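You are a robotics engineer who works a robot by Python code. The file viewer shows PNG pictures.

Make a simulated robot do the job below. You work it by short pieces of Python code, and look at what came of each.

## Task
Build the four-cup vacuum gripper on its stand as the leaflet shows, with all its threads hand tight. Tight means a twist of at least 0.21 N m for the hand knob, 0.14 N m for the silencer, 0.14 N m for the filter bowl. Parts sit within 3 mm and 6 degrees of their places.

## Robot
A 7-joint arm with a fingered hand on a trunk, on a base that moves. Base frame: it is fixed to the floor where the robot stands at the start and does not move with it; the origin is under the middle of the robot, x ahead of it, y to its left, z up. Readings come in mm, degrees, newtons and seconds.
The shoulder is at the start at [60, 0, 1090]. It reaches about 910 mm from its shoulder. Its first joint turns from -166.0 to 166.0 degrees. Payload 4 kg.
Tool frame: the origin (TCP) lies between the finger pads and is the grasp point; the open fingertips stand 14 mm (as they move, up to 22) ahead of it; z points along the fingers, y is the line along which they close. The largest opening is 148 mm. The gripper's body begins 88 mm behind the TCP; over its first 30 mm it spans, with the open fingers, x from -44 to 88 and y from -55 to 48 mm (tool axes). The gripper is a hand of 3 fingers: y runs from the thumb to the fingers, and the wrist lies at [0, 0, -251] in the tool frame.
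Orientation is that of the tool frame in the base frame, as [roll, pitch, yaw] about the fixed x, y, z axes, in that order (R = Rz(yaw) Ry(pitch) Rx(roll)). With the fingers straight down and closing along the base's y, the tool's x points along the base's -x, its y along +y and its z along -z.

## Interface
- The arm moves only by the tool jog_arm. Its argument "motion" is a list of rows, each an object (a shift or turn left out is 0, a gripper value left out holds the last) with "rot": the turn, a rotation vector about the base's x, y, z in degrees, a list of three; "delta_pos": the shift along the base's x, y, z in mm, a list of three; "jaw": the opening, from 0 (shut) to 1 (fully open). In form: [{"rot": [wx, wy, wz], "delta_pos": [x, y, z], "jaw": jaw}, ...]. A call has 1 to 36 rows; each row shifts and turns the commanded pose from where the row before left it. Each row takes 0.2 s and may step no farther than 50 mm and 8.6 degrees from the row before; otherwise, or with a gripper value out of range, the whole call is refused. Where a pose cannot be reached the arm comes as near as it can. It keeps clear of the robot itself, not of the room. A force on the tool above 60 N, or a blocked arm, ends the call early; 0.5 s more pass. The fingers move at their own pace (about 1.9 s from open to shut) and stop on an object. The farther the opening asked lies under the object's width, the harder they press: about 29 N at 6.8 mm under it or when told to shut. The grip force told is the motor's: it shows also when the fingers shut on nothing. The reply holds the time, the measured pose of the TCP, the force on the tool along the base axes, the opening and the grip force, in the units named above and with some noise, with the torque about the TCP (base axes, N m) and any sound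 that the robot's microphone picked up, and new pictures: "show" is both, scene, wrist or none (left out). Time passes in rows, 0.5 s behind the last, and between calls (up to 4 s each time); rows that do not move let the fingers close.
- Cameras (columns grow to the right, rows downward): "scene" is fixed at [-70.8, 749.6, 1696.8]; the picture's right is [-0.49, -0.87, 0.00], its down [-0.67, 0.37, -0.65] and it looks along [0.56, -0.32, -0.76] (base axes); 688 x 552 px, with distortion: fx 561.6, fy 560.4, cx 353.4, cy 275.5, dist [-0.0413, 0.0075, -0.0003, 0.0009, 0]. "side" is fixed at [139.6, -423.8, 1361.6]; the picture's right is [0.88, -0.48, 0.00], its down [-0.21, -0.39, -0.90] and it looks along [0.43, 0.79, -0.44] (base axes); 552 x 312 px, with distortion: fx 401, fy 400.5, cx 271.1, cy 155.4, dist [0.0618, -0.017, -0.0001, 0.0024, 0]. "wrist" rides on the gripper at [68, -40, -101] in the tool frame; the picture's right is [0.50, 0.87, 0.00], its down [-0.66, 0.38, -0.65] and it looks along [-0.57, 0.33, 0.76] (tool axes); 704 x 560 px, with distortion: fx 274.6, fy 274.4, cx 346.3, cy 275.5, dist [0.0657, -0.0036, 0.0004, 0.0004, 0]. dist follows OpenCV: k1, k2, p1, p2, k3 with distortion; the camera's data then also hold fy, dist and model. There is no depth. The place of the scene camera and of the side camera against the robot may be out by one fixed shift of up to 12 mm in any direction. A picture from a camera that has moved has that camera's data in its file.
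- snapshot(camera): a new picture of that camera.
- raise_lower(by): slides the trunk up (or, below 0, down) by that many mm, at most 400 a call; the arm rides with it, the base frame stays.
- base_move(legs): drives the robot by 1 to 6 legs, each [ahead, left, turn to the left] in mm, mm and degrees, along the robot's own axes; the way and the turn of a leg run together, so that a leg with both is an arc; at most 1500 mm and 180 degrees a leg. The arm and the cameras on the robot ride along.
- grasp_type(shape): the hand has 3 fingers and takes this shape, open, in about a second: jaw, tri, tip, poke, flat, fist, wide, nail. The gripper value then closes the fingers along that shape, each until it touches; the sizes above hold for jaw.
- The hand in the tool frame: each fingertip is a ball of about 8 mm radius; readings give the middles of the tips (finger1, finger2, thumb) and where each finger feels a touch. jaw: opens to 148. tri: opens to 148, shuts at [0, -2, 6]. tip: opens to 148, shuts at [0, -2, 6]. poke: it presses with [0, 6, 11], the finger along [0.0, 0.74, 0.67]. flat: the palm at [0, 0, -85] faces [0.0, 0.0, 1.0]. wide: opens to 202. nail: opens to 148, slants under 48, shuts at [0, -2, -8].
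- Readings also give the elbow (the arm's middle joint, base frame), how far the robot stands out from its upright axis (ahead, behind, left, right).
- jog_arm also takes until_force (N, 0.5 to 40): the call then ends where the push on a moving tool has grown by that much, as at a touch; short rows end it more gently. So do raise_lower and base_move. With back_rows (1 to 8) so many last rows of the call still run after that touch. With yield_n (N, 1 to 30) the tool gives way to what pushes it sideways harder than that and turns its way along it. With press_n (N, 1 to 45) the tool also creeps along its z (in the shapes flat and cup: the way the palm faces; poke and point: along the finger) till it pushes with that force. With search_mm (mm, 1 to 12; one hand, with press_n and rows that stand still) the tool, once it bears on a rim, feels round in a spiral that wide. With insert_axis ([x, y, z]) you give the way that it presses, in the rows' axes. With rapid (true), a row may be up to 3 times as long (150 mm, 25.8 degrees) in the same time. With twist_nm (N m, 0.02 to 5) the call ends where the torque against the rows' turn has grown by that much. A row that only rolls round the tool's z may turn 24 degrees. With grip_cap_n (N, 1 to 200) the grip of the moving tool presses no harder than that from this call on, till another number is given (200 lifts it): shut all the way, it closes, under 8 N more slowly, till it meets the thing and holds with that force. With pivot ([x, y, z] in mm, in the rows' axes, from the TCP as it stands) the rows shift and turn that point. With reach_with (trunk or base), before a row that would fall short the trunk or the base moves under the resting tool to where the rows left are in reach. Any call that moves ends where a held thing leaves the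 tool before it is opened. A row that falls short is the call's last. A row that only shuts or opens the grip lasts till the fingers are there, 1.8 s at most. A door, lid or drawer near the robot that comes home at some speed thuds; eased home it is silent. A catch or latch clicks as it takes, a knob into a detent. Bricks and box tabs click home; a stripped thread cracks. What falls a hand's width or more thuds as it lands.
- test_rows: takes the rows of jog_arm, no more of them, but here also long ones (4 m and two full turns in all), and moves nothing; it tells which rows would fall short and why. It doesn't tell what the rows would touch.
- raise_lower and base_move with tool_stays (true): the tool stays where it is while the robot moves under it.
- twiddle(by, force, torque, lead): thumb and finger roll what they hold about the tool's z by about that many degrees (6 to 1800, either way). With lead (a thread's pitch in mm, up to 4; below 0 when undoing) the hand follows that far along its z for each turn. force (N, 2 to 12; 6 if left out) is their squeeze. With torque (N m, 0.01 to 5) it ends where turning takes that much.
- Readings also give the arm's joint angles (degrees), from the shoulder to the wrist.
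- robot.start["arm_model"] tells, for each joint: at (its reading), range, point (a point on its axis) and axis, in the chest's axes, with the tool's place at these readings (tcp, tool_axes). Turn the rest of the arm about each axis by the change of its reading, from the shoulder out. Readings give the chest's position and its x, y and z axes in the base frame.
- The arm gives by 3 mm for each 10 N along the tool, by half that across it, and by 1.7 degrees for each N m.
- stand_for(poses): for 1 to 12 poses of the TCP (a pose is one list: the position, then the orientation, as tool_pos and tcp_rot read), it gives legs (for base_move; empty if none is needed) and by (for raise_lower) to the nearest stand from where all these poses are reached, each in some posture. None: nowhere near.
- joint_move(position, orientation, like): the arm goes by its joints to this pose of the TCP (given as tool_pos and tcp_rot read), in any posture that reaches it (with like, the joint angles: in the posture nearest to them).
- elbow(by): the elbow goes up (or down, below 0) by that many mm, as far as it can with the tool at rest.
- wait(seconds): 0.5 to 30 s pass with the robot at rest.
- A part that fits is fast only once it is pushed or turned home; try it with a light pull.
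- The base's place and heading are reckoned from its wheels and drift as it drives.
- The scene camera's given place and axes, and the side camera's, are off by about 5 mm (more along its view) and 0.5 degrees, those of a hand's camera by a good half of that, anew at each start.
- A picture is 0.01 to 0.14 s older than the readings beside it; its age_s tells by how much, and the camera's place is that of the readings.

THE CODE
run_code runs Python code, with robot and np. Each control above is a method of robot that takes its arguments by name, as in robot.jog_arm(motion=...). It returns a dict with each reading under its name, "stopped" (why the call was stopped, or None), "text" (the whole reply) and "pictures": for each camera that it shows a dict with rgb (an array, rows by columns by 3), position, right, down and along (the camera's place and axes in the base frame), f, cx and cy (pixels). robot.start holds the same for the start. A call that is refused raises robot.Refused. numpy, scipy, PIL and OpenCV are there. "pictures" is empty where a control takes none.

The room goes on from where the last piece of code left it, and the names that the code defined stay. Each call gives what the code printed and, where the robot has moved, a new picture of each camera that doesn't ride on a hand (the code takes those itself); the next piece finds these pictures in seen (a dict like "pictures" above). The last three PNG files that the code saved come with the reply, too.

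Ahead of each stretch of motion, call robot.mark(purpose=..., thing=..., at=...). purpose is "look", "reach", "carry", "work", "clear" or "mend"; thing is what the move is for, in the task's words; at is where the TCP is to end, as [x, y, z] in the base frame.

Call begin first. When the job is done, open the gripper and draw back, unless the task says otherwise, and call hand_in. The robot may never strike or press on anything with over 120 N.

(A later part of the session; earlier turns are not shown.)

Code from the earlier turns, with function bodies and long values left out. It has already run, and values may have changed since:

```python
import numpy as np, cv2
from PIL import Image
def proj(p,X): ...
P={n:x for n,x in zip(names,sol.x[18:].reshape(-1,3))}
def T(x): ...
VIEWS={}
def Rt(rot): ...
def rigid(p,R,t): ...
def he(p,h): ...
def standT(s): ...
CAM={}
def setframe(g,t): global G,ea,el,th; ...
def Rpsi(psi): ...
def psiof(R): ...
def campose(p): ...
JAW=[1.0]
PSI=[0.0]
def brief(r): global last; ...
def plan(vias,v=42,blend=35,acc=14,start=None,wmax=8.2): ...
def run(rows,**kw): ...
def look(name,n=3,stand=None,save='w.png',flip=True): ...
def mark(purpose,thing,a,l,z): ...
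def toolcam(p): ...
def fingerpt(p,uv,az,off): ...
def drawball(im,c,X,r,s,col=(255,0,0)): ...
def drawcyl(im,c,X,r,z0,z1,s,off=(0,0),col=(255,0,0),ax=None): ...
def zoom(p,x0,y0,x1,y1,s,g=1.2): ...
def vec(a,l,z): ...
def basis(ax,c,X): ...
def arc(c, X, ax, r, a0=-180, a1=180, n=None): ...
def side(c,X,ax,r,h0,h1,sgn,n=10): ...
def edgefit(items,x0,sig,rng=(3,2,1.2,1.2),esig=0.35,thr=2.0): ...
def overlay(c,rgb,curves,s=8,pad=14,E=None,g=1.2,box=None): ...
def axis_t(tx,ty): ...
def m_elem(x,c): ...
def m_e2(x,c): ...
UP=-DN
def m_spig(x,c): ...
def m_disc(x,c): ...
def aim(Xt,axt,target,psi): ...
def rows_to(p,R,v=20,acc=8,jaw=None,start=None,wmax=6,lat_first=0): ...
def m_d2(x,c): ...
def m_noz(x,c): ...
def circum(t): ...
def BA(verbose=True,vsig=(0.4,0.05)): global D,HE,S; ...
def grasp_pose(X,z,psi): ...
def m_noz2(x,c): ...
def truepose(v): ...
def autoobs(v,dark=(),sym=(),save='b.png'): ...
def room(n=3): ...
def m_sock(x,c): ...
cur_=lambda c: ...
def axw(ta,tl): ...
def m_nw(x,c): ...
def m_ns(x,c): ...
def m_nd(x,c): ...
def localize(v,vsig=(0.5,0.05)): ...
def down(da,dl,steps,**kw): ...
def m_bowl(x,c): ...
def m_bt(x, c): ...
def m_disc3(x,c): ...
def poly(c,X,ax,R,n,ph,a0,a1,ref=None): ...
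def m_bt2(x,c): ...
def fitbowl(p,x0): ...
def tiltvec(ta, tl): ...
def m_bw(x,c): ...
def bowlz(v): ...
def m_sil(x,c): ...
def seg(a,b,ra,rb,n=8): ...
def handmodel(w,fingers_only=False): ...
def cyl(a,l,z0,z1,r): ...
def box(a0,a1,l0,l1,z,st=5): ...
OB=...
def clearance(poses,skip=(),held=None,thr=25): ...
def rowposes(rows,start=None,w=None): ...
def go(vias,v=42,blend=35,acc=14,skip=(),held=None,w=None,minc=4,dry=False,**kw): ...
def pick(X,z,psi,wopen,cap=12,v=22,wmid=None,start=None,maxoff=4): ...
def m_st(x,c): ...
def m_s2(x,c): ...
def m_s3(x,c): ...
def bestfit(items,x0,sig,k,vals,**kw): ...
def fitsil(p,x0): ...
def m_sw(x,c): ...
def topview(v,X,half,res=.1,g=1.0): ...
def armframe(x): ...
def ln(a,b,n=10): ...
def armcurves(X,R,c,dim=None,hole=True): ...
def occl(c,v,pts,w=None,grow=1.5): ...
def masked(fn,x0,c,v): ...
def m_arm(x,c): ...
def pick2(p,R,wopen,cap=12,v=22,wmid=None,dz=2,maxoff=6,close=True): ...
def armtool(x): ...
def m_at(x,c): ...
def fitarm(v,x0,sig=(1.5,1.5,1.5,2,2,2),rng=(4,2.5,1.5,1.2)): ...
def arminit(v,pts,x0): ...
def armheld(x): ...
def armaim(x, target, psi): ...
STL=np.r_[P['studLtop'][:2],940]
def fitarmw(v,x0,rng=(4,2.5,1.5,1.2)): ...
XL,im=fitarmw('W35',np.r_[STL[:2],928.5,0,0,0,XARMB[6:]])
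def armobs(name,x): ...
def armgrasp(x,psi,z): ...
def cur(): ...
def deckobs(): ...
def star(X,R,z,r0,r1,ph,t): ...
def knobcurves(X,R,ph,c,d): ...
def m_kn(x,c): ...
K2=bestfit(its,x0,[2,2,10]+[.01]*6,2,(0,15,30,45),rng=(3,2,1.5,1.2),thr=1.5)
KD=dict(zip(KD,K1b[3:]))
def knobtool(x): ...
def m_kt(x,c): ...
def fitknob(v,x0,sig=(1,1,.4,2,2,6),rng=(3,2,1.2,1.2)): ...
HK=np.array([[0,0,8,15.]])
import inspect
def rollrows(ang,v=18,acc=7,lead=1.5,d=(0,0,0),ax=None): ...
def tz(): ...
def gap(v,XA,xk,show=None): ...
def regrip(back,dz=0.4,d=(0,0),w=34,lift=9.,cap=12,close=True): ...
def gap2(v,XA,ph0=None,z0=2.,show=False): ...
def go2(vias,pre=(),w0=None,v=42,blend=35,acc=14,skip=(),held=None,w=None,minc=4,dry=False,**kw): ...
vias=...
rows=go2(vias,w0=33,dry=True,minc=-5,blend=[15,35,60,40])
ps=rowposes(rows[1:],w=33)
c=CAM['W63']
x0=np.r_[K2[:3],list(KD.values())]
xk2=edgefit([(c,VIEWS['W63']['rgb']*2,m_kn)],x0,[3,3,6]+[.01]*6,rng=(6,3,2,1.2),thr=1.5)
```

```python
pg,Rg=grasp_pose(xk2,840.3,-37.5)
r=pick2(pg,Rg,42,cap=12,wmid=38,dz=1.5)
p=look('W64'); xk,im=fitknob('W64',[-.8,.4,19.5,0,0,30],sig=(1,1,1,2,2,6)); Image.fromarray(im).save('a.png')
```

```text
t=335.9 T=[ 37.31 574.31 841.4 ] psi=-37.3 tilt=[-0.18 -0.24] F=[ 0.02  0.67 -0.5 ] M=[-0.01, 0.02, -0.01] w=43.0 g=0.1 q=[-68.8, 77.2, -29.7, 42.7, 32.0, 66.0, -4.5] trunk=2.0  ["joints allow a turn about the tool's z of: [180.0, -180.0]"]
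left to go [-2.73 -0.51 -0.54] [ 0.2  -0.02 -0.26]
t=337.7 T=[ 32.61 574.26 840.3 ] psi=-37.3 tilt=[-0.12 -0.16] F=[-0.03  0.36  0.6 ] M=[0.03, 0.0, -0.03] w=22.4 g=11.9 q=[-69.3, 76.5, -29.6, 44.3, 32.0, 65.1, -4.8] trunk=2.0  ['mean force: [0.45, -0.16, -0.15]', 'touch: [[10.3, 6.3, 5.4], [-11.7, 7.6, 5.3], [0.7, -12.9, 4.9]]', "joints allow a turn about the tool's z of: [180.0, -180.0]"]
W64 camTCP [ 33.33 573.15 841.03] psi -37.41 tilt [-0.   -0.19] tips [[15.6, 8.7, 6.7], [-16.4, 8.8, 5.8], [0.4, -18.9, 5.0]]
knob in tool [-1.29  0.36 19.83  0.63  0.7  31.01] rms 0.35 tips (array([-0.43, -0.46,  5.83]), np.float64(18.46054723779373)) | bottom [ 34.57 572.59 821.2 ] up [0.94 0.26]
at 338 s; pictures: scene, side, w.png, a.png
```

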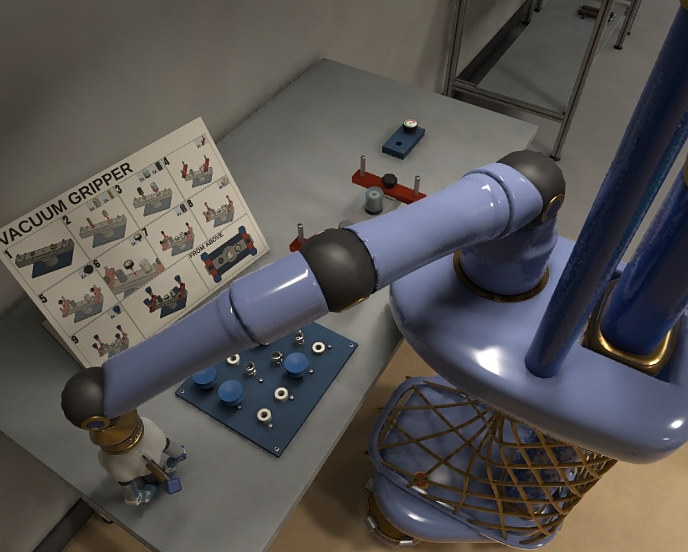

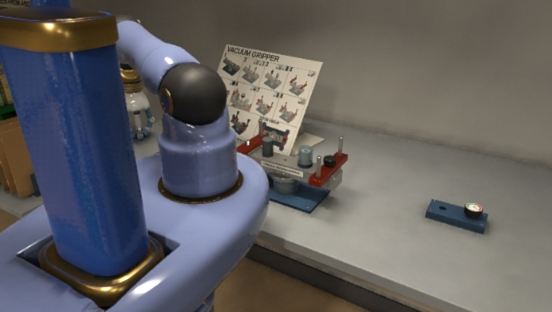

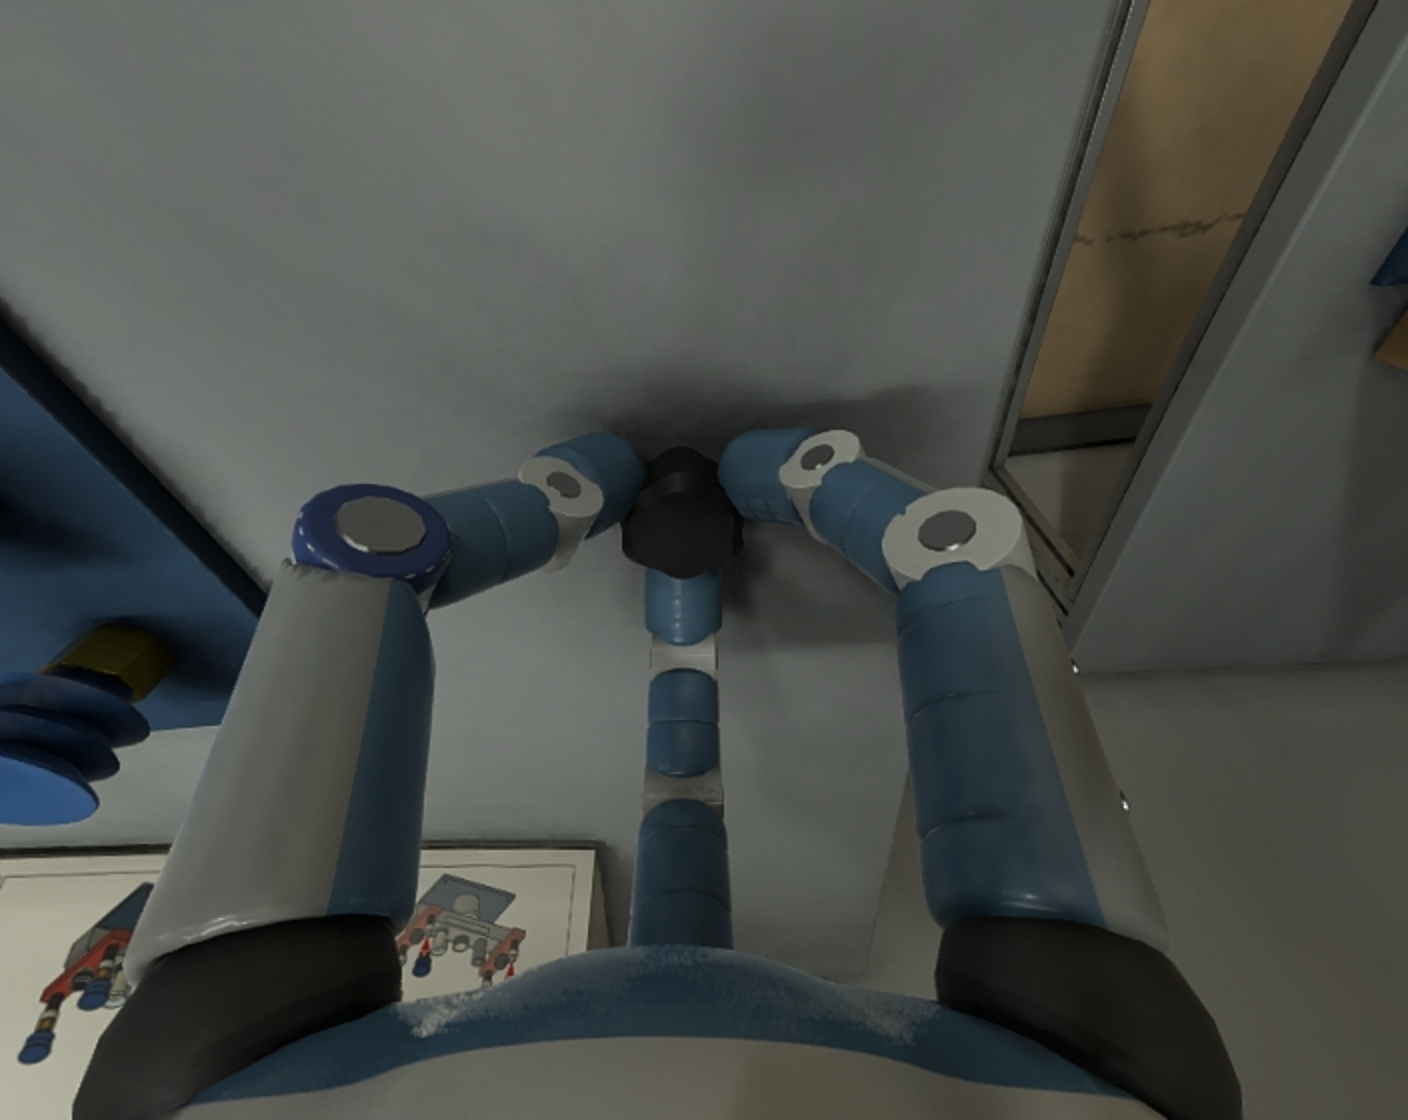

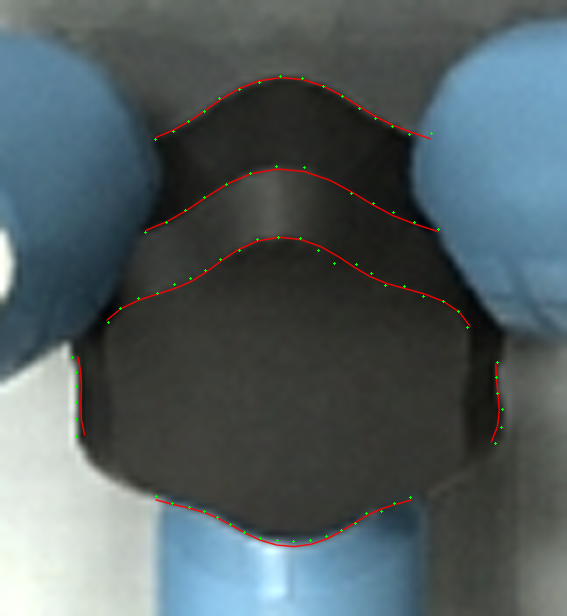

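```python
OB.pop('knob2',None); XK=xk
a0,l0,_=T(STL); mark('carry','hand knob',a0,l0,953)
c0=T(cur()[0])
vias=[(c0[0],c0[1],900,-35),(20,440,990,10),(a0,l0+25,1015,70),(a0,l0,995,80),(a0,l0,966.5,80)]
r=go2(vias,held=HK,w=24,skip=('studL',),blend=[40,60,25,15])
p=look('W65'); xk,im=fitknob('W65',XK,sig=(1,1,.6,2,2,6)); xa,ia=fitarmw('W65',XL); Image.fromarray(ia).save('a.png')
```

```text
19 rows; clearance {'sil': (20.9, 56), 'armLfar': (13.9, 56), 'armL': (14.7, 56)}
t=342.1 T=[ -1.15 114.25 969.4 ] psi=79.8 tilt=[-0.27 -0.36] F=[ 0.   0.  -1.2] M=[-0.02, 0.02, 0.01] w=22.5 g=11.7 q=[-40.3, 12.4, -25.4, 137.2, 9.5, 32.2, -161.6] trunk=2.0  ['touch: [[10.8, 5.9, 5.4], [-11.4, 6.9, 6.0], [0.7, -13.4, 4.6]]', "joints allow a turn about the tool's z of: [360.0, -10.0]"]
W65 camTCP [ -1.45 113.92 968.19] psi 79.90 tilt [-0.18 -0.31] tips [[15.6, 8.7, 6.7], [-16.5, 9.6, 6.1], [0.3, -18.3, 5.2]]
knob in tool [-1.95  0.2  20.14  1.41  0.05 30.79] rms 0.34 tips (array([-0.7,  0.1,  6. ]), np.float64(18.43107175700057)) | bottom [ -1.37 115.76 948.04] up [-1.2  0.6]
arm top centre [ -2.57 115.06 928.65] yaw/tilts [-0.16  0.01 -0.17] rms 0.27
at 342 s; pictures: scene, side, w.png, a.png
```

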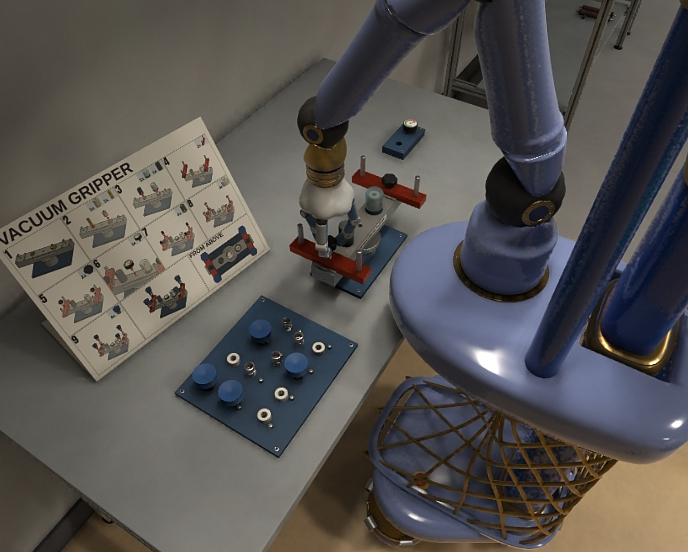

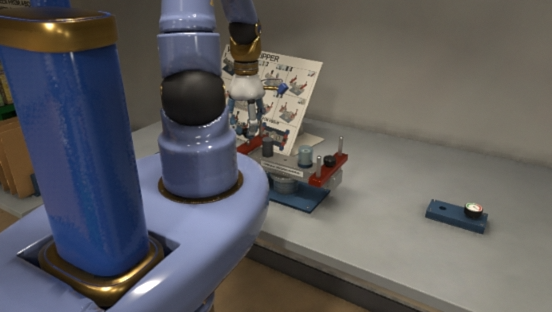

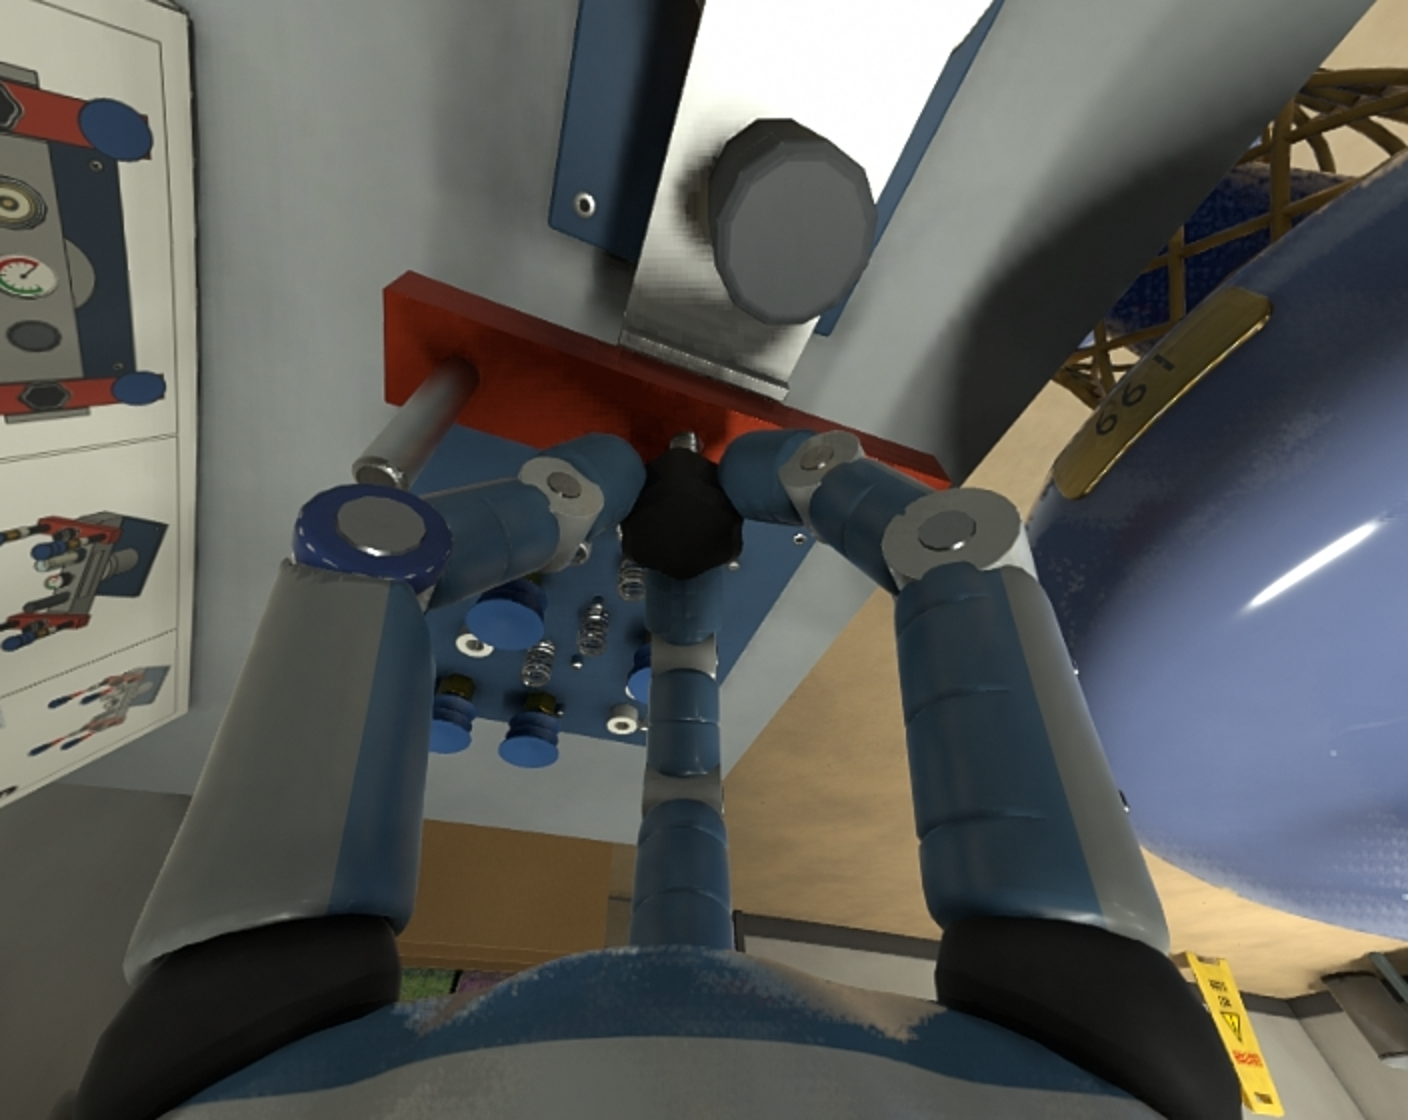

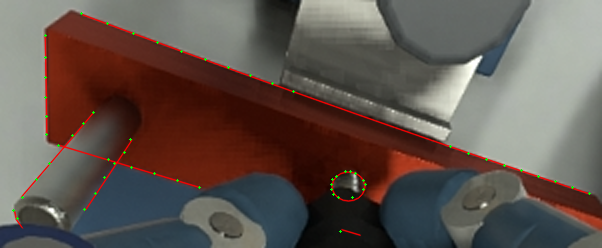

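```python
for n in ['ps1','ps2','ps3','ps4','ts1','ts2','ts3','ts4']: print(n,T(P[n]),(proj(CAM['W65'],P[n])[0]*2).round())
autoobs('W65',dark=['ps4' if abs(proj(CAM['W65'],P['ps4'])[0][0]*2-585)<15 else 'ps3','ts1'],save='b.png'); localize('W65')
xk,im=fitknob('W65',XK,sig=(1,1,.6,2,2,6)); tp,R=truepose('W65'); print('axis by tips',T(tp+R@np.array([-.7,.1,20])),'stud',T(STL))
c=CAM['W65']; Image.fromarray(overlay(c,VIEWS['W65']['rgb'],[side(c,np.r_[STL[:2],928.7],UP,4,0,11,1,5),side(c,np.r_[STL[:2],928.7],UP,4,0,11,-1,5),arc(c,np.r_[STL[:2],928.7],UP,4.7,n=20)],12,pad=10,g=1.3)).save('a.png')
```

```text
ps1 [-49.66 -88.03 831.81] [1320. -732.]
ps2 [-49.53  87.53 831.78] [818. 301.]
ps3 [ 45.92 -88.15 831.78] [  844. -1266.]
ps4 [ 46.36  87.61 831.79] [584. 205.]
ts1 [-101.43  203.52  829.73] [799. 539.]
ts2 [-101.58  435.54  829.76] [670. 745.]
ts3 [ 98.52 203.4  829.73] [423. 430.]
ts4 [ 98.32 435.08 829.73] [408. 700.]
loc W65 [-0.08 -0.07 -0.02 -0.    0.    0.01] max res 0.4
knob in tool [-1.95  0.2  20.14  1.41  0.05 30.79] rms 0.34 tips (array([-0.7,  0.1,  6. ]), np.float64(18.43107175700057)) | bottom [ -1.49 115.73 948.02] up [-1.2  0.6]
axis by tips [ -1.61 114.48 948.17] stud [ -1.85 114.66 940.  ]
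at 342 s; pictures: b.png, a.png
```

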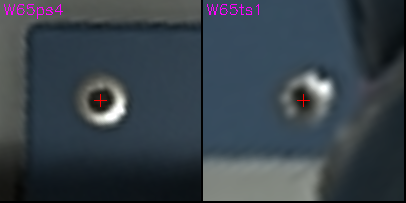

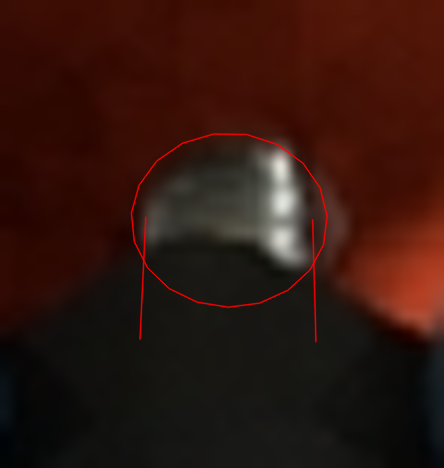

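```python
r=down(-0.3,-0.35,[3,3,3,2.5,2,1.5,1.2,1.2,1.2,1.2],until_force=4)
p=look('W66'); y,im=gap2('W66',XL,31,4.); Image.fromarray(im).save('a.png')
```

```text
t=344.1 T=[ -0.94 113.8  952.2 ] psi=80.0 tilt=[-0.23 -0.16] F=[ 2.71  0.57 -2.3 ] M=[0.02, -0.02, 0.03] w=22.9 g=12.5 q=[-38.8, 14.8, -23.8, 138.1, 11.8, 29.1, -163.7] trunk=2.0 stopped in row 7: the force on the tool changed by as much as was asked; the commanded pose now lies on the row's line, as far along as the tool got ['touch: [[11.1, 6.4, 6.3], [-12.3, 6.4, 6.0], [-0.2, -14.0, 5.6]]', "joints allow a turn about the tool's z of: [360.0, -80.0]", "stopped in row 7: the force on the tool changed by as much as was asked; the commanded pose now lies on the row's line, as far along as the tool got"]
W66 camTCP [ -2.44 113.73 952.52] psi 79.95 tilt [-0.2  -0.29] tips [[16.1, 8.6, 6.5], [-16.8, 9.5, 5.6], [0.3, -19.3, 5.3]]
W66 gap 2.69 phase 30.7 lat [-1.44 -0.74] rms 0.39 TCP rel arm [ 0.43 -0.54 22.74] arm [ -2.87 114.27 929.78] [ 0.26 -0.26  0.35]
at 344 s; pictures: scene, side, w.png, a.png
```

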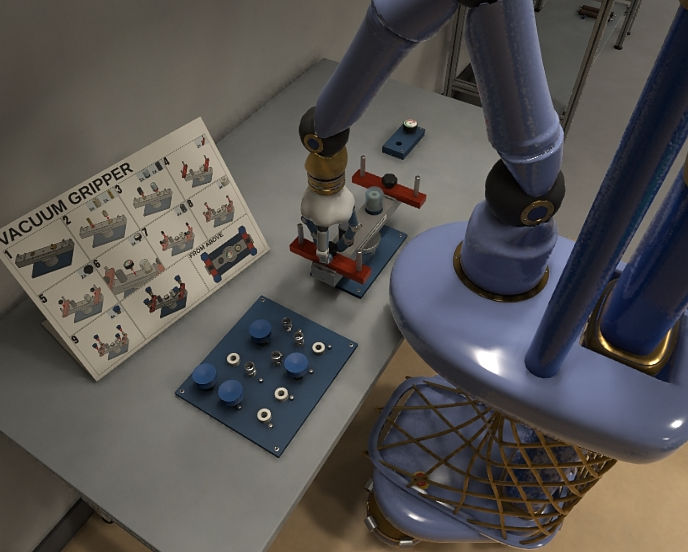

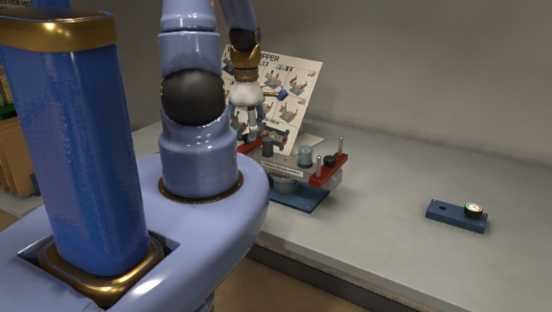

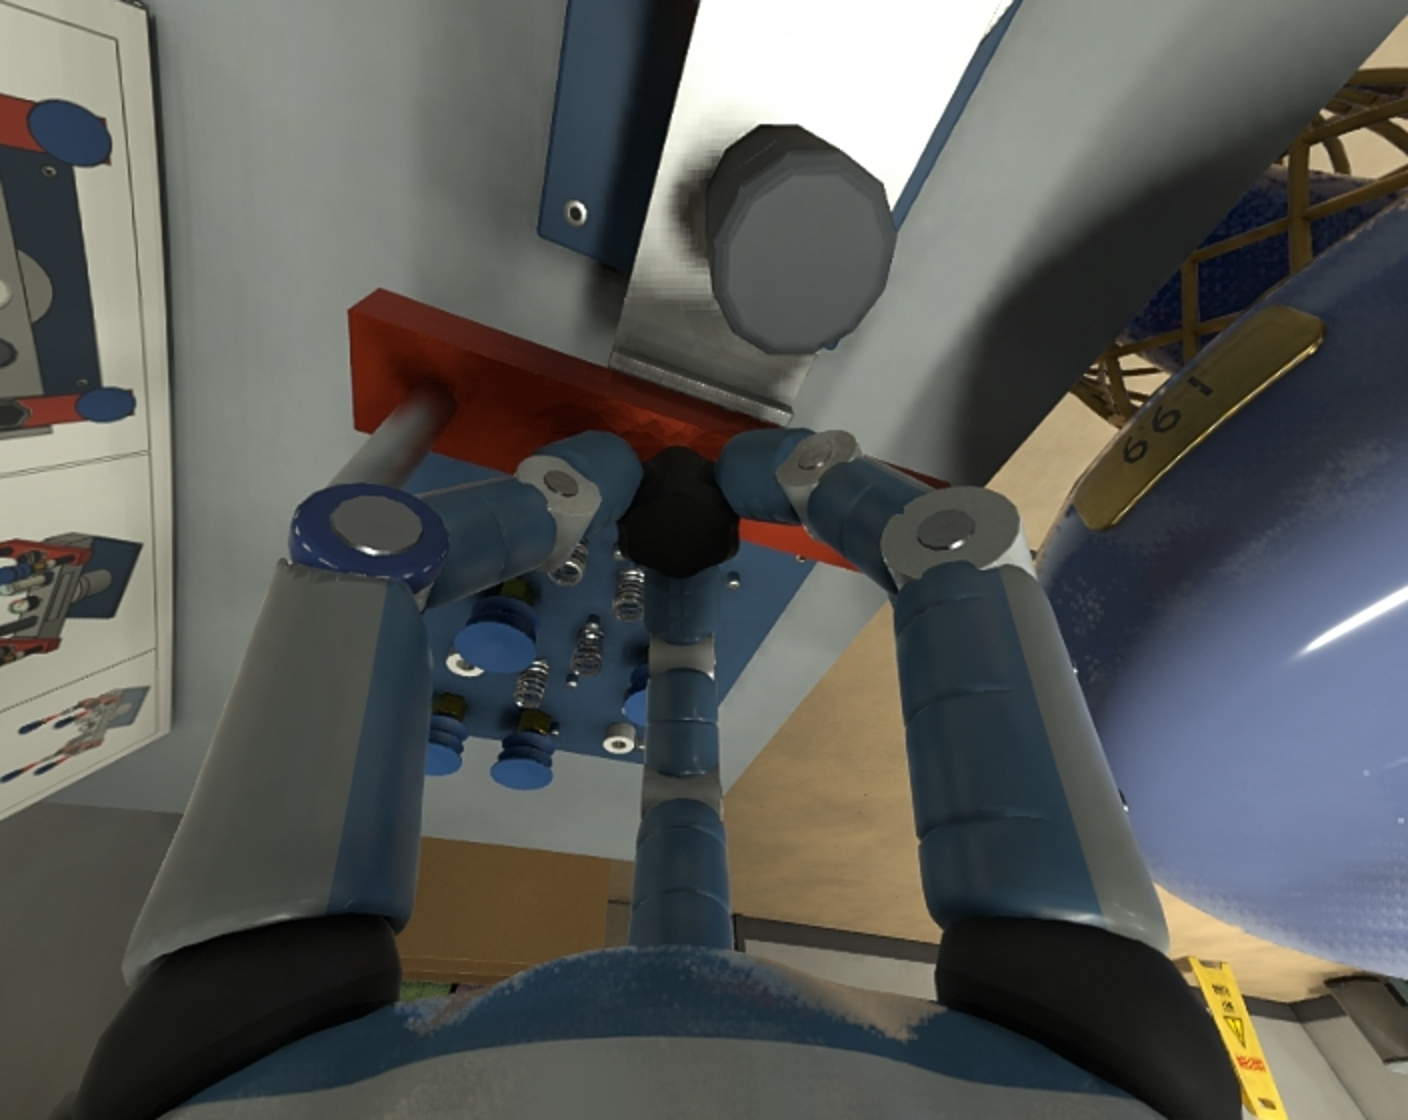

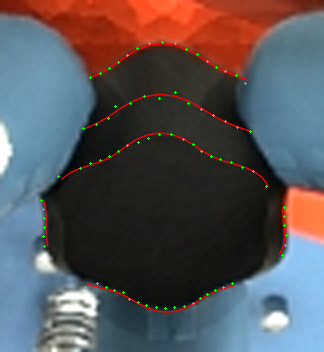

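```python
mark('work','hand knob',a0,l0,950)
rows=rollrows(-360,v=19,acc=6,lead=1.25); rows[0]['delta_pos']=vec(0.4,0.3,-0.3)
t=robot.test_rows(motion=rows)['text']; print(t)
if t.startswith('every row'):
    r=run(rows,twist_nm=0.15)
    p=look('W67'); y,im=gap2('W67',XL,31,2.5); Image.fromarray(im).save('a.png')
```

```text
every row is in reach
fingertips at the last pose, as now bent (base frame): [[557.0, 412.0, 944.0], [546.0, 443.0, 943.0], [578.0, 436.0, 944.0]]
t=348.9 T=[ -0.34 114.27 951.1 ] psi=-280.1 tilt=[-0.13 -0.18] F=[ 2.59 -1.3   2.4 ] M=[-0.02, -0.02, 0.03] w=23.6 g=11.9 q=[-85.1, 61.2, -87.8, 138.2, 71.0, 67.4, 142.5] trunk=2.0  ['touch: [[11.6, 5.5, 5.1], [-11.9, 6.9, 5.4], [0.5, -14.7, 6.3]]', "joints allow a turn about the tool's z of: [30.0, -360.0]"]
W67 camTCP [ -2.45 114.55 950.85] psi 79.77 tilt [-0.12 -0.31] tips [[16.2, 8.9, 4.9], [-15.7, 8.5, 5.0], [0.3, -19.0, 6.0]]
W67 gap 1.13 phase 31.6 lat [-1.57 -0.61] rms 0.44 TCP rel arm [ 0.88 -0.46 21.08] arm [ -3.33 115.   929.77] [ 0.23 -0.69  0.5 ]
at 349 s; pictures: scene, side, w.png, a.png
```

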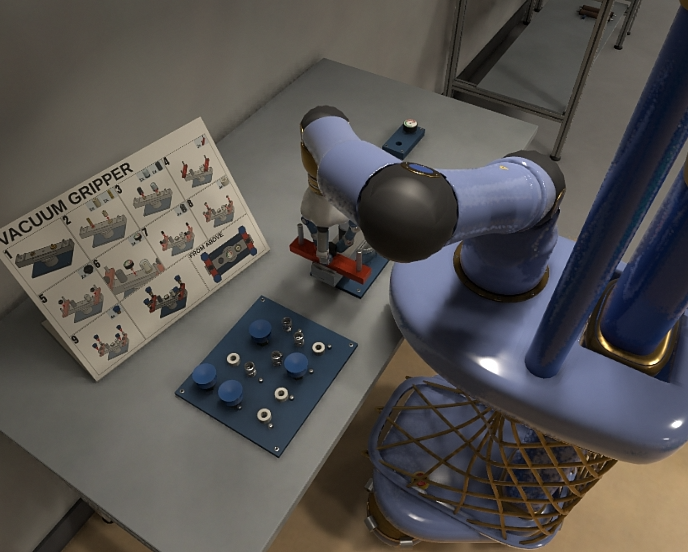

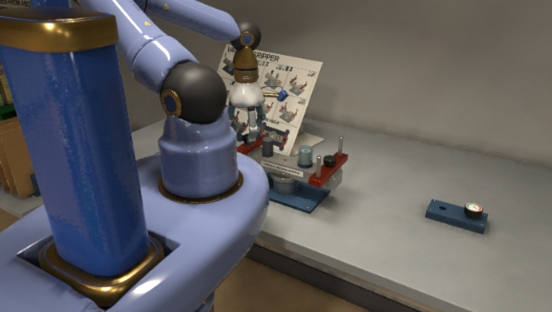

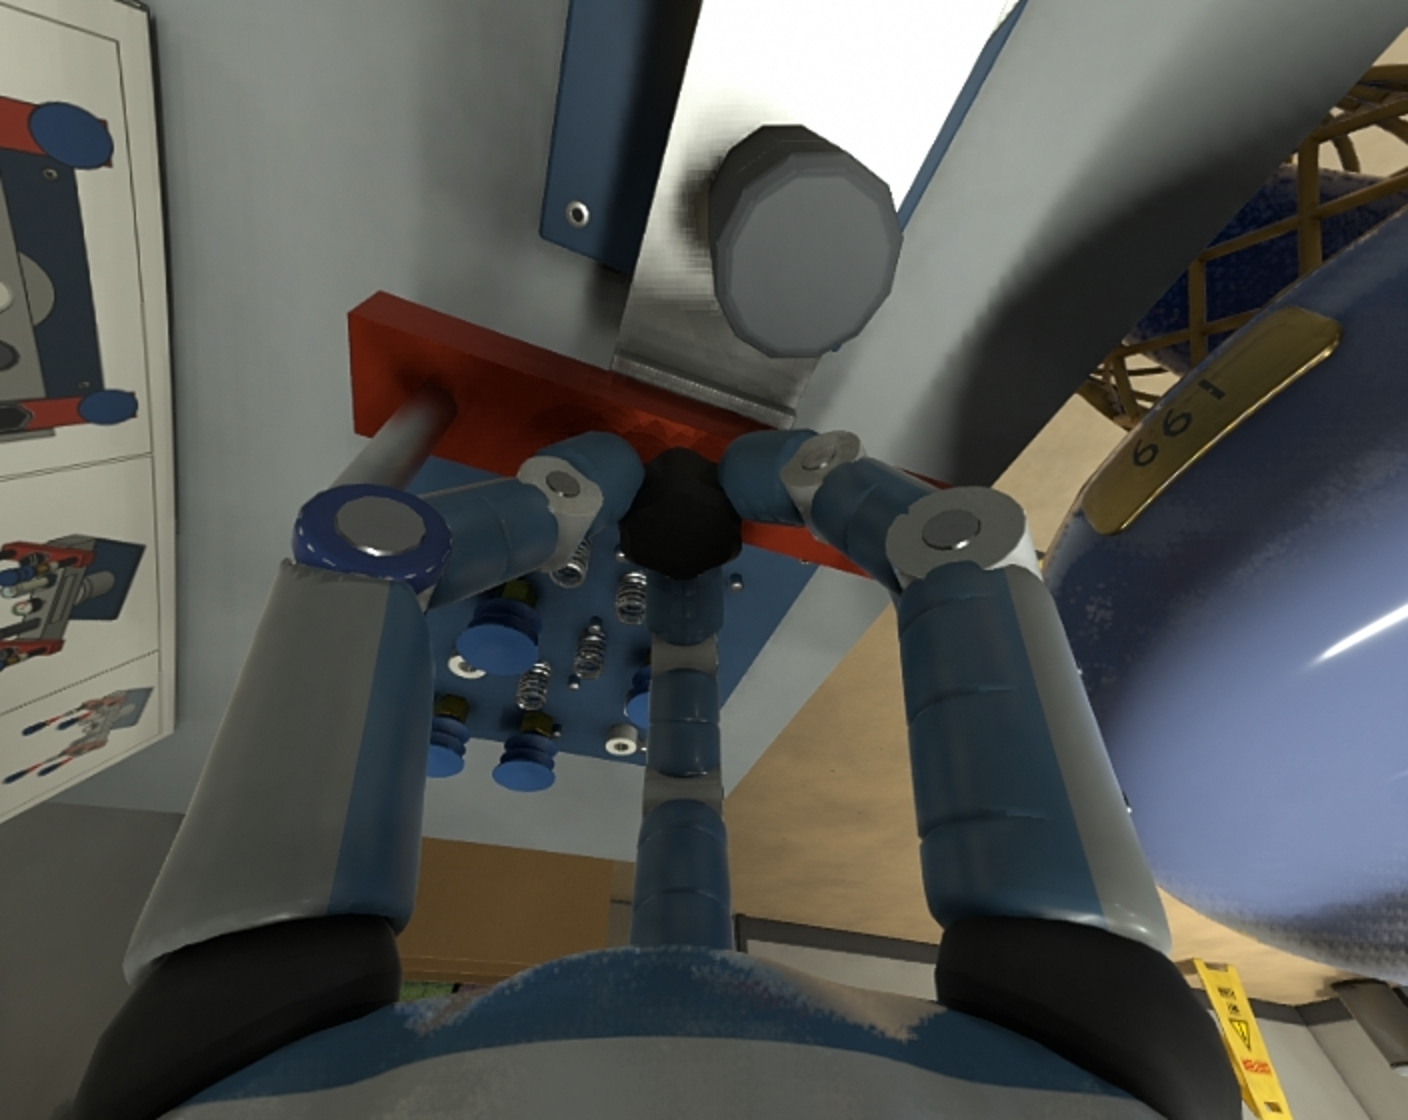

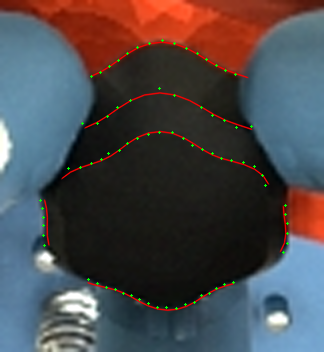

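```python
NV=[68]
def nextlook(save=None,**kw):
    n='W%d'%NV[0]; NV[0]+=1; look(n,save=save,**kw); return n
def cycle(back,fwd,zt,g0,v=18,twist=0.15,cap=13,dz=0.):
    r=regrip(back,dz=dz,w=33.5,cap=cap,close=False)
    if r['stopped']: return False
    n=nextlook(); y,im=gap2(n,XL,31,g0); tp,_=truepose(n)
    d=np.array([1.0,-0.5,zt])-gap2.rel
    if np.abs(d).max()>3.5: print('off',d); return False
    r=run(([{'delta_pos':vec(*d),'jaw':29/148}] if np.linalg.norm(d)>.8 else [])+[{'jaw':0.0},{},{}],grip_cap_n=cap)
    if r['grasp_force']<9: r=run([{},{}])
    r=run(rollrows(-fwd,v=v,acc=6,lead=0.8),twist_nm=twist)
    return not r['stopped']
src=inspect.getsource(gap2).replace("y=best[1]; d=tp-o","y=best[1]; d=tp-o; gap2.rel=np.array([d@ea,d@el,d[2]])")
exec(src)
ok=cycle(360,300,21.3,1.1,dz=0.)
if ok: ok=cycle(300,300,20.9,0.1)
if ok: ok=cycle(300,300,20.6,-1.)
n=nextlook('w.png'); y,im=gap2(n,XL,31,-1.)
```

```text
t=354.2 T=[ -1.71 114.68 950.  ] psi=79.9 tilt=[-0.23 -0.16] F=[-0.14 -0.26  0.8 ] M=[0.0, -0.02, -0.03] w=33.0 g=0.1 q=[-38.5, 15.2, -23.5, 138.0, 12.1, 28.8, -163.8] trunk=2.0  ["joints allow a turn about the tool's z of: [360.0, -80.0]"]
W68 camTCP [ -3.48 115.09 950.69] psi 79.78 tilt [-0.23 -0.33] tips [[20.9, 11.9, 5.5], [-20.9, 12.5, 5.8], [0.2, -24.2, 6.1]]
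W68 gap 0.31 phase 30.8 lat [-1.78  1.78] rms 0.38 TCP rel arm [-1.3   0.95 20.09] arm [ -2.18 114.14 930.6 ] [0.76 0.32 1.26]
t=355.7 T=[ -0.35 114.04 951.5 ] psi=80.0 tilt=[-0.33 -0.14] F=[-1.06  0.35 -0.1 ] M=[0.04, 0.03, 0.01] w=22.6 g=9.7 q=[-38.1, 15.2, -23.5, 137.8, 12.0, 29.0, -164.1] trunk=2.0  ['mean force: [-0.53, 0.05, -0.16]', 'touch: [[11.0, 7.3, 6.6], [-13.3, 8.0, 6.7], [0.3, -11.2, 6.2]]', "joints allow a turn about the tool's z of: [360.0, -80.0]"]
t=360.2 T=[  0.39 114.55 950.6 ] psi=-220.4 tilt=[-0.05 -0.22] F=[-2.34  1.97 -0.4 ] M=[0.03, 0.03, 0.04] w=22.9 g=13.1 q=[-83.9, 52.2, -83.4, 137.8, 66.1, 58.9, 86.5] trunk=2.0  ['touch: [[11.1, 6.2, 5.4], [-13.0, 7.3, 6.7], [-0.2, -11.8, 5.9]]', "joints allow a turn about the tool's z of: [90.0, -360.0]"]
t=365.0 T=[  1.46 112.14 950.6 ] psi=80.1 tilt=[-0.45 -0.23] F=[-0.2   0.68  0.5 ] M=[-0.04, -0.01, 0.0] w=34.2 g=0.1 q=[-38.9, 15.5, -24.6, 137.4, 12.9, 29.5, -165.4] trunk=2.0  ["joints allow a turn about the tool's z of: [360.0, -80.0]"]
W69 camTCP [  0.8  112.4  951.47] psi 80.04 tilt [-0.5  -0.21] tips [[21.0, 11.2, 5.8], [-21.0, 13.4, 5.9], [-0.6, -24.7, 6.0]]
W69 gap 0.34 phase 30.3 lat [-1.24 -0.21] rms 0.30 TCP rel arm [ 3.29 -2.32 22.33] arm [ -2.49 114.72 929.14] [ 0.03 -0.51  0.35]
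t=366.5 T=[ -1.11 114.12 952.  ] psi=79.9 tilt=[-0.41 -0.03] F=[ 0.24 -0.81 -0.3 ] M=[0.03, -0.01, -0.03] w=24.6 g=10.1 q=[-39.2, 15.4, -24.5, 137.8, 12.9, 29.2, -164.8] trunk=2.0  ['mean force: [-0.17, -0.58, 0.5]', 'touch: [[12.1, 6.7, 4.9], [-10.8, 7.0, 5.4], [-0.1, -14.3, 5.2]]', "joints allow a turn about the tool's z of: [360.0, -80.0]"]
t=371.0 T=[ -1.25 115.11 950.4 ] psi=-220.3 tilt=[ 0.1  -0.35] F=[ 1.65 -3.87  1.8 ] M=[-0.05, -0.04, -0.01] w=24.0 g=13.0 q=[-84.6, 51.8, -83.1, 138.2, 66.2, 58.0, 86.9] trunk=2.0  ['touch: [[11.6, 6.9, 4.8], [-11.2, 7.5, 4.8], [-0.2, -13.8, 5.2]]', "joints allow a turn about the tool's z of: [90.0, -360.0]"]
t=376.5 T=[ -0.95 114.83 950.6 ] psi=80.1 tilt=[-0.25 -0.26] F=[ 0.22 -0.01  0.3 ] M=[0.01, 0.0, -0.01] w=33.5 g=0.1 q=[-38.3, 15.5, -23.3, 137.9, 12.4, 28.7, -164.4] trunk=2.0  ["joints allow a turn about the tool's z of: [360.0, -80.0]"]
W70 camTCP [ -1.91 113.77 949.87] psi 80.15 tilt [-0.26 -0.2 ] tips [[21.2, 11.9, 5.5], [-20.5, 11.8, 6.0], [-0.5, -25.0, 6.1]]
W70 gap -0.60 phase 32.0 lat [-1.22 -0.4 ] rms 0.37 TCP rel arm [ 1.25  0.16 20.78] arm [ -3.17 113.6  929.09] [ 0.1  -0.56  0.32]
t=377.9 T=[ -0.99 114.74 950.1 ] psi=80.0 tilt=[-0.25 -0.26] F=[ 0.1  0.4 -0.9] M=[-0.01, 0.07, -0.01] w=24.1 g=12.5 q=[-38.3, 15.5, -23.3, 137.9, 12.6, 28.7, -164.4] trunk=2.0  ['mean force: [-0.14, 0.14, 0.39]', 'touch: [[12.6, 6.4, 4.6], [-11.2, 5.5, 5.4], [0.1, -12.5, 5.2]]', "joints allow a turn about the tool's z of: [360.0, -80.0]"]
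t=382.2 T=[ -1.81 115.53 948.8 ] psi=-220.4 tilt=[ 0.23 -0.19] F=[ 1.8   0.16 -0.6 ] M=[-0.04, -0.02, 0.05] w=23.7 g=13.2 q=[-84.2, 51.2, -82.8, 138.5, 66.1, 57.5, 86.7] trunk=2.0  ['touch: [[12.2, 7.2, 5.6], [-10.7, 5.6, 5.8], [0.1, -14.4, 4.5]]', "joints allow a turn about the tool's z of: [90.0, -360.0]"]
W71 camTCP [ -1.93 114.65 948.99] psi 139.54 tilt [ 0.12 -0.2 ] tips [[16.6, 8.4, 5.8], [-16.0, 8.4, 6.2], [-0.1, -18.9, 5.4]]
W71 gap -0.74 phase 32.0 lat [0.18 0.31] rms 0.35 TCP rel arm [ 0.72 -0.68 20.34] arm [ -2.65 115.33 928.65] [-0.19  0.1  -0.04]
at 382 s; pictures: scene, side, w.png
```

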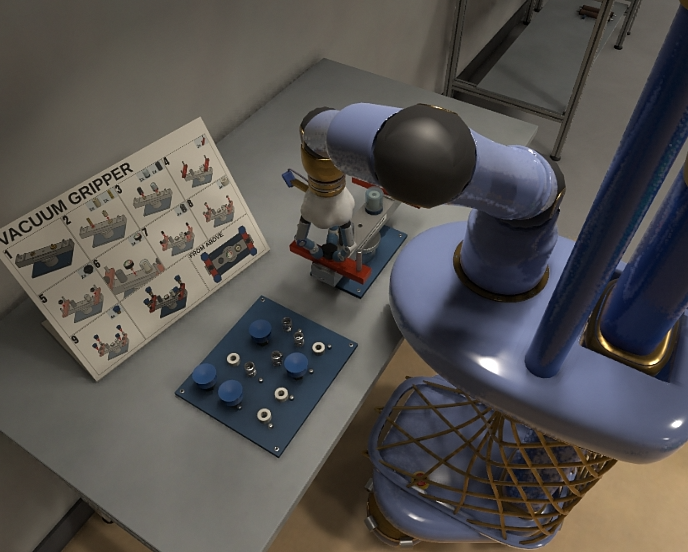

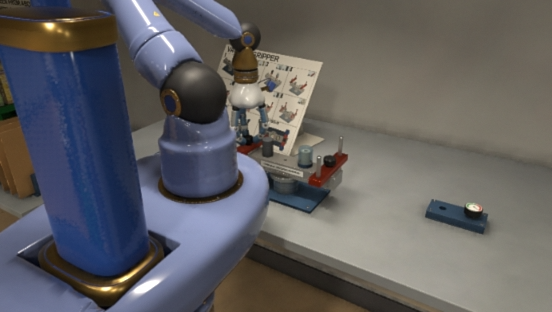

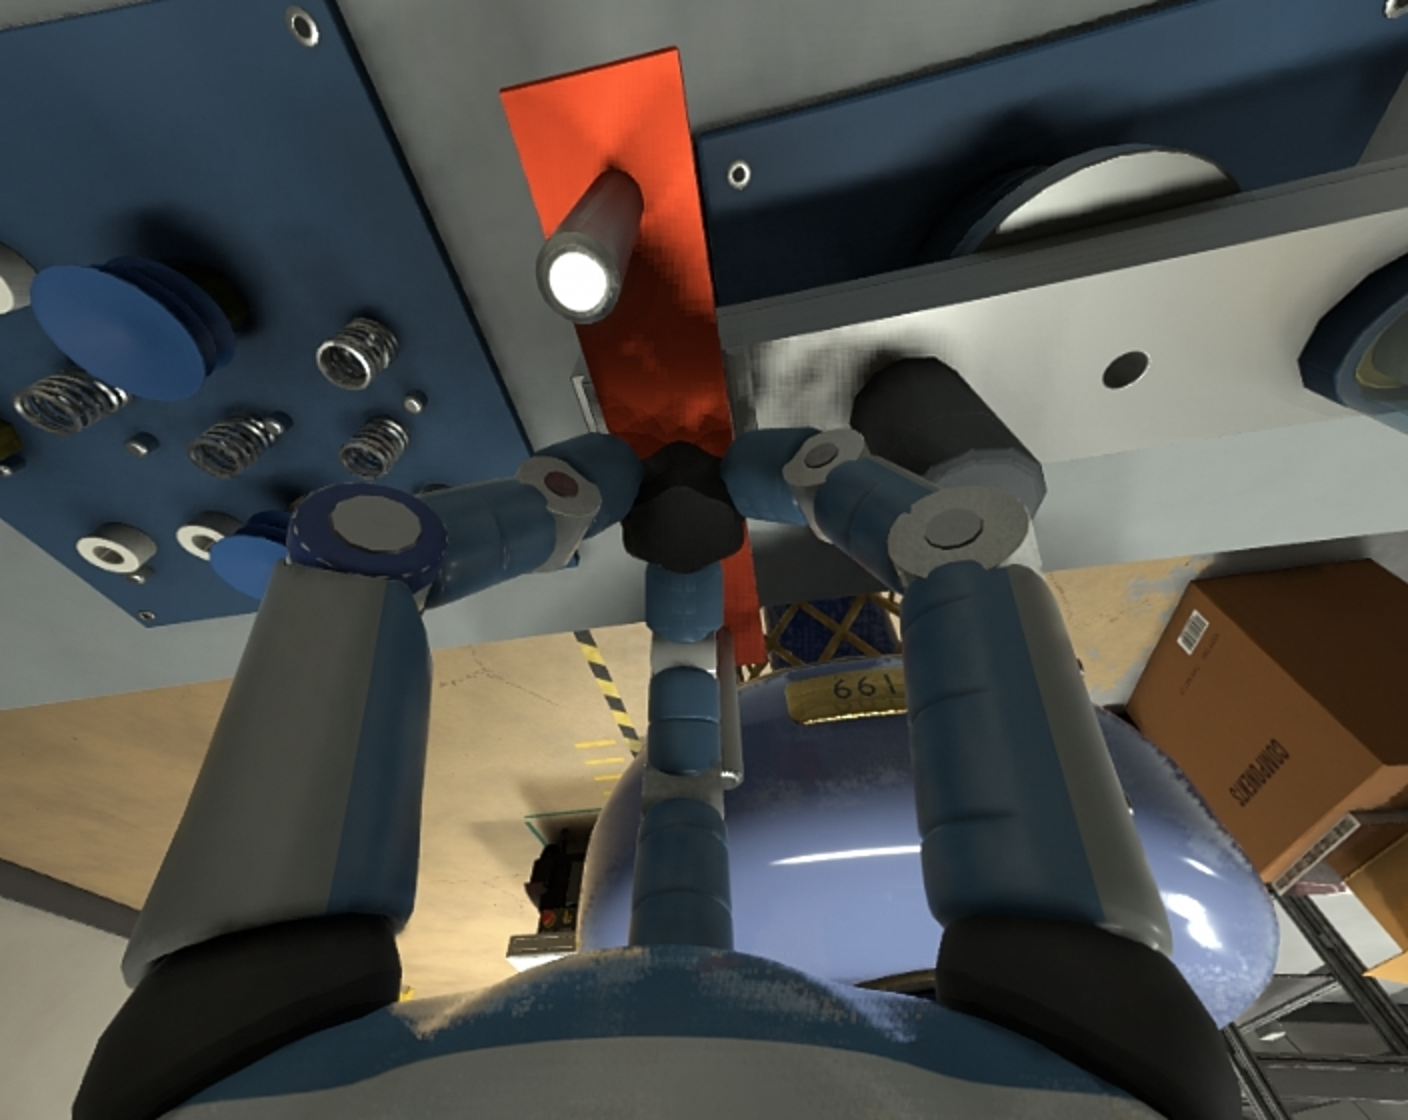

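```python
r=regrip(300,dz=0.8,w=33.5,cap=15,close=False)
n=nextlook(); y,im=gap2(n,XL,31,-1.5); d=np.array([1.0,-0.5,20.4])-gap2.rel; print(d)
assert np.abs(d).max()<3.5 and not r['stopped']
r=run(([{'delta_pos':vec(*d),'jaw':29/148}] if np.linalg.norm(d)>.8 else [])+[{'jaw':0.0},{},{}],grip_cap_n=15)
st=[3,8]+[12]*7+[10,8]+[6.5]*25
r=run([{'rot':[0,0,-s],'delta_pos':[0,0,-s*.8/360]} for s in st],twist_nm=0.29)
n=nextlook('w.png'); y,im=gap2(n,XL,None,-1.)
```

```text
t=387.1 T=[ -3.85 114.93 951.  ] psi=79.8 tilt=[-0.45 -0.22] F=[-0.45  0.02  0.9 ] M=[0.01, 0.0, 0.0] w=33.2 g=0.0 q=[-38.2, 15.4, -22.9, 137.9, 11.9, 28.8, -163.3] trunk=2.0  ["joints allow a turn about the tool's z of: [360.0, -80.0]"]
W72 camTCP [ -3.02 115.63 950.23] psi 79.74 tilt [-0.44 -0.37] tips [[21.4, 12.3, 5.7], [-19.7, 12.0, 5.7], [0.0, -25.4, 6.2]]
W72 gap -1.58 phase 32.3 lat [-1.11 -0.5 ] rms 0.35 TCP rel arm [-0.01  0.52 21.02] arm [ -3.   115.11 929.21] [ 0.09 -0.67  0.41]
[ 1.01 -1.02 -0.62]
t=388.5 T=[ -2.01 114.96 950.1 ] psi=79.5 tilt=[-0.47 -0.32] F=[ 0.11 -0.63 -0.4 ] M=[0.01, -0.03, 0.02] w=25.7 g=14.7 q=[-37.8, 15.6, -22.8, 137.9, 12.1, 28.7, -163.7] trunk=2.0  ['mean force: [0.27, 0.0, -0.07]', 'touch: [[11.1, 6.7, 4.6], [-12.1, 7.4, 5.4], [0.9, -14.6, 4.9]]', "joints allow a turn about the tool's z of: [360.0, -80.0]"]
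t=396.1 T=[ -1.8  114.72 949.7 ] psi=-170.2 tilt=[0.2  0.03] F=[-1.43 -1.15  0.5 ] M=[-0.02, -0.03, 0.27] w=25.4 g=15.3 q=[-81.3, 41.0, -76.5, 138.4, 59.0, 48.1, 42.1] trunk=3.0 stopped in row 33: the torque grew by the amount asked; the commanded pose is now the measured one ['touch: [[11.7, 6.5, 5.4], [-11.8, 6.9, 4.3], [1.4, -13.7, 5.3]]', "joints allow a turn about the tool's z of: [140.0, -330.0]", 'stopped in row 33: the torque grew by the amount asked; the commanded pose is now the measured one']
W73 camTCP [ -2.48 113.17 948.14] psi -170.18 tilt [0.13 0.03] tips [[16.7, 7.9, 5.2], [-14.9, 10.4, 4.8], [0.0, -18.3, 4.8]]
W73 gap -1.34 phase 41.0 lat [-0.15  1.02] rms 0.37 TCP rel arm [ 1.22 -0.65 20.38] arm [ -3.7  113.82 927.76] [-0.31 -0.61  0.18]
at 396 s; pictures: scene, side, w.png
```

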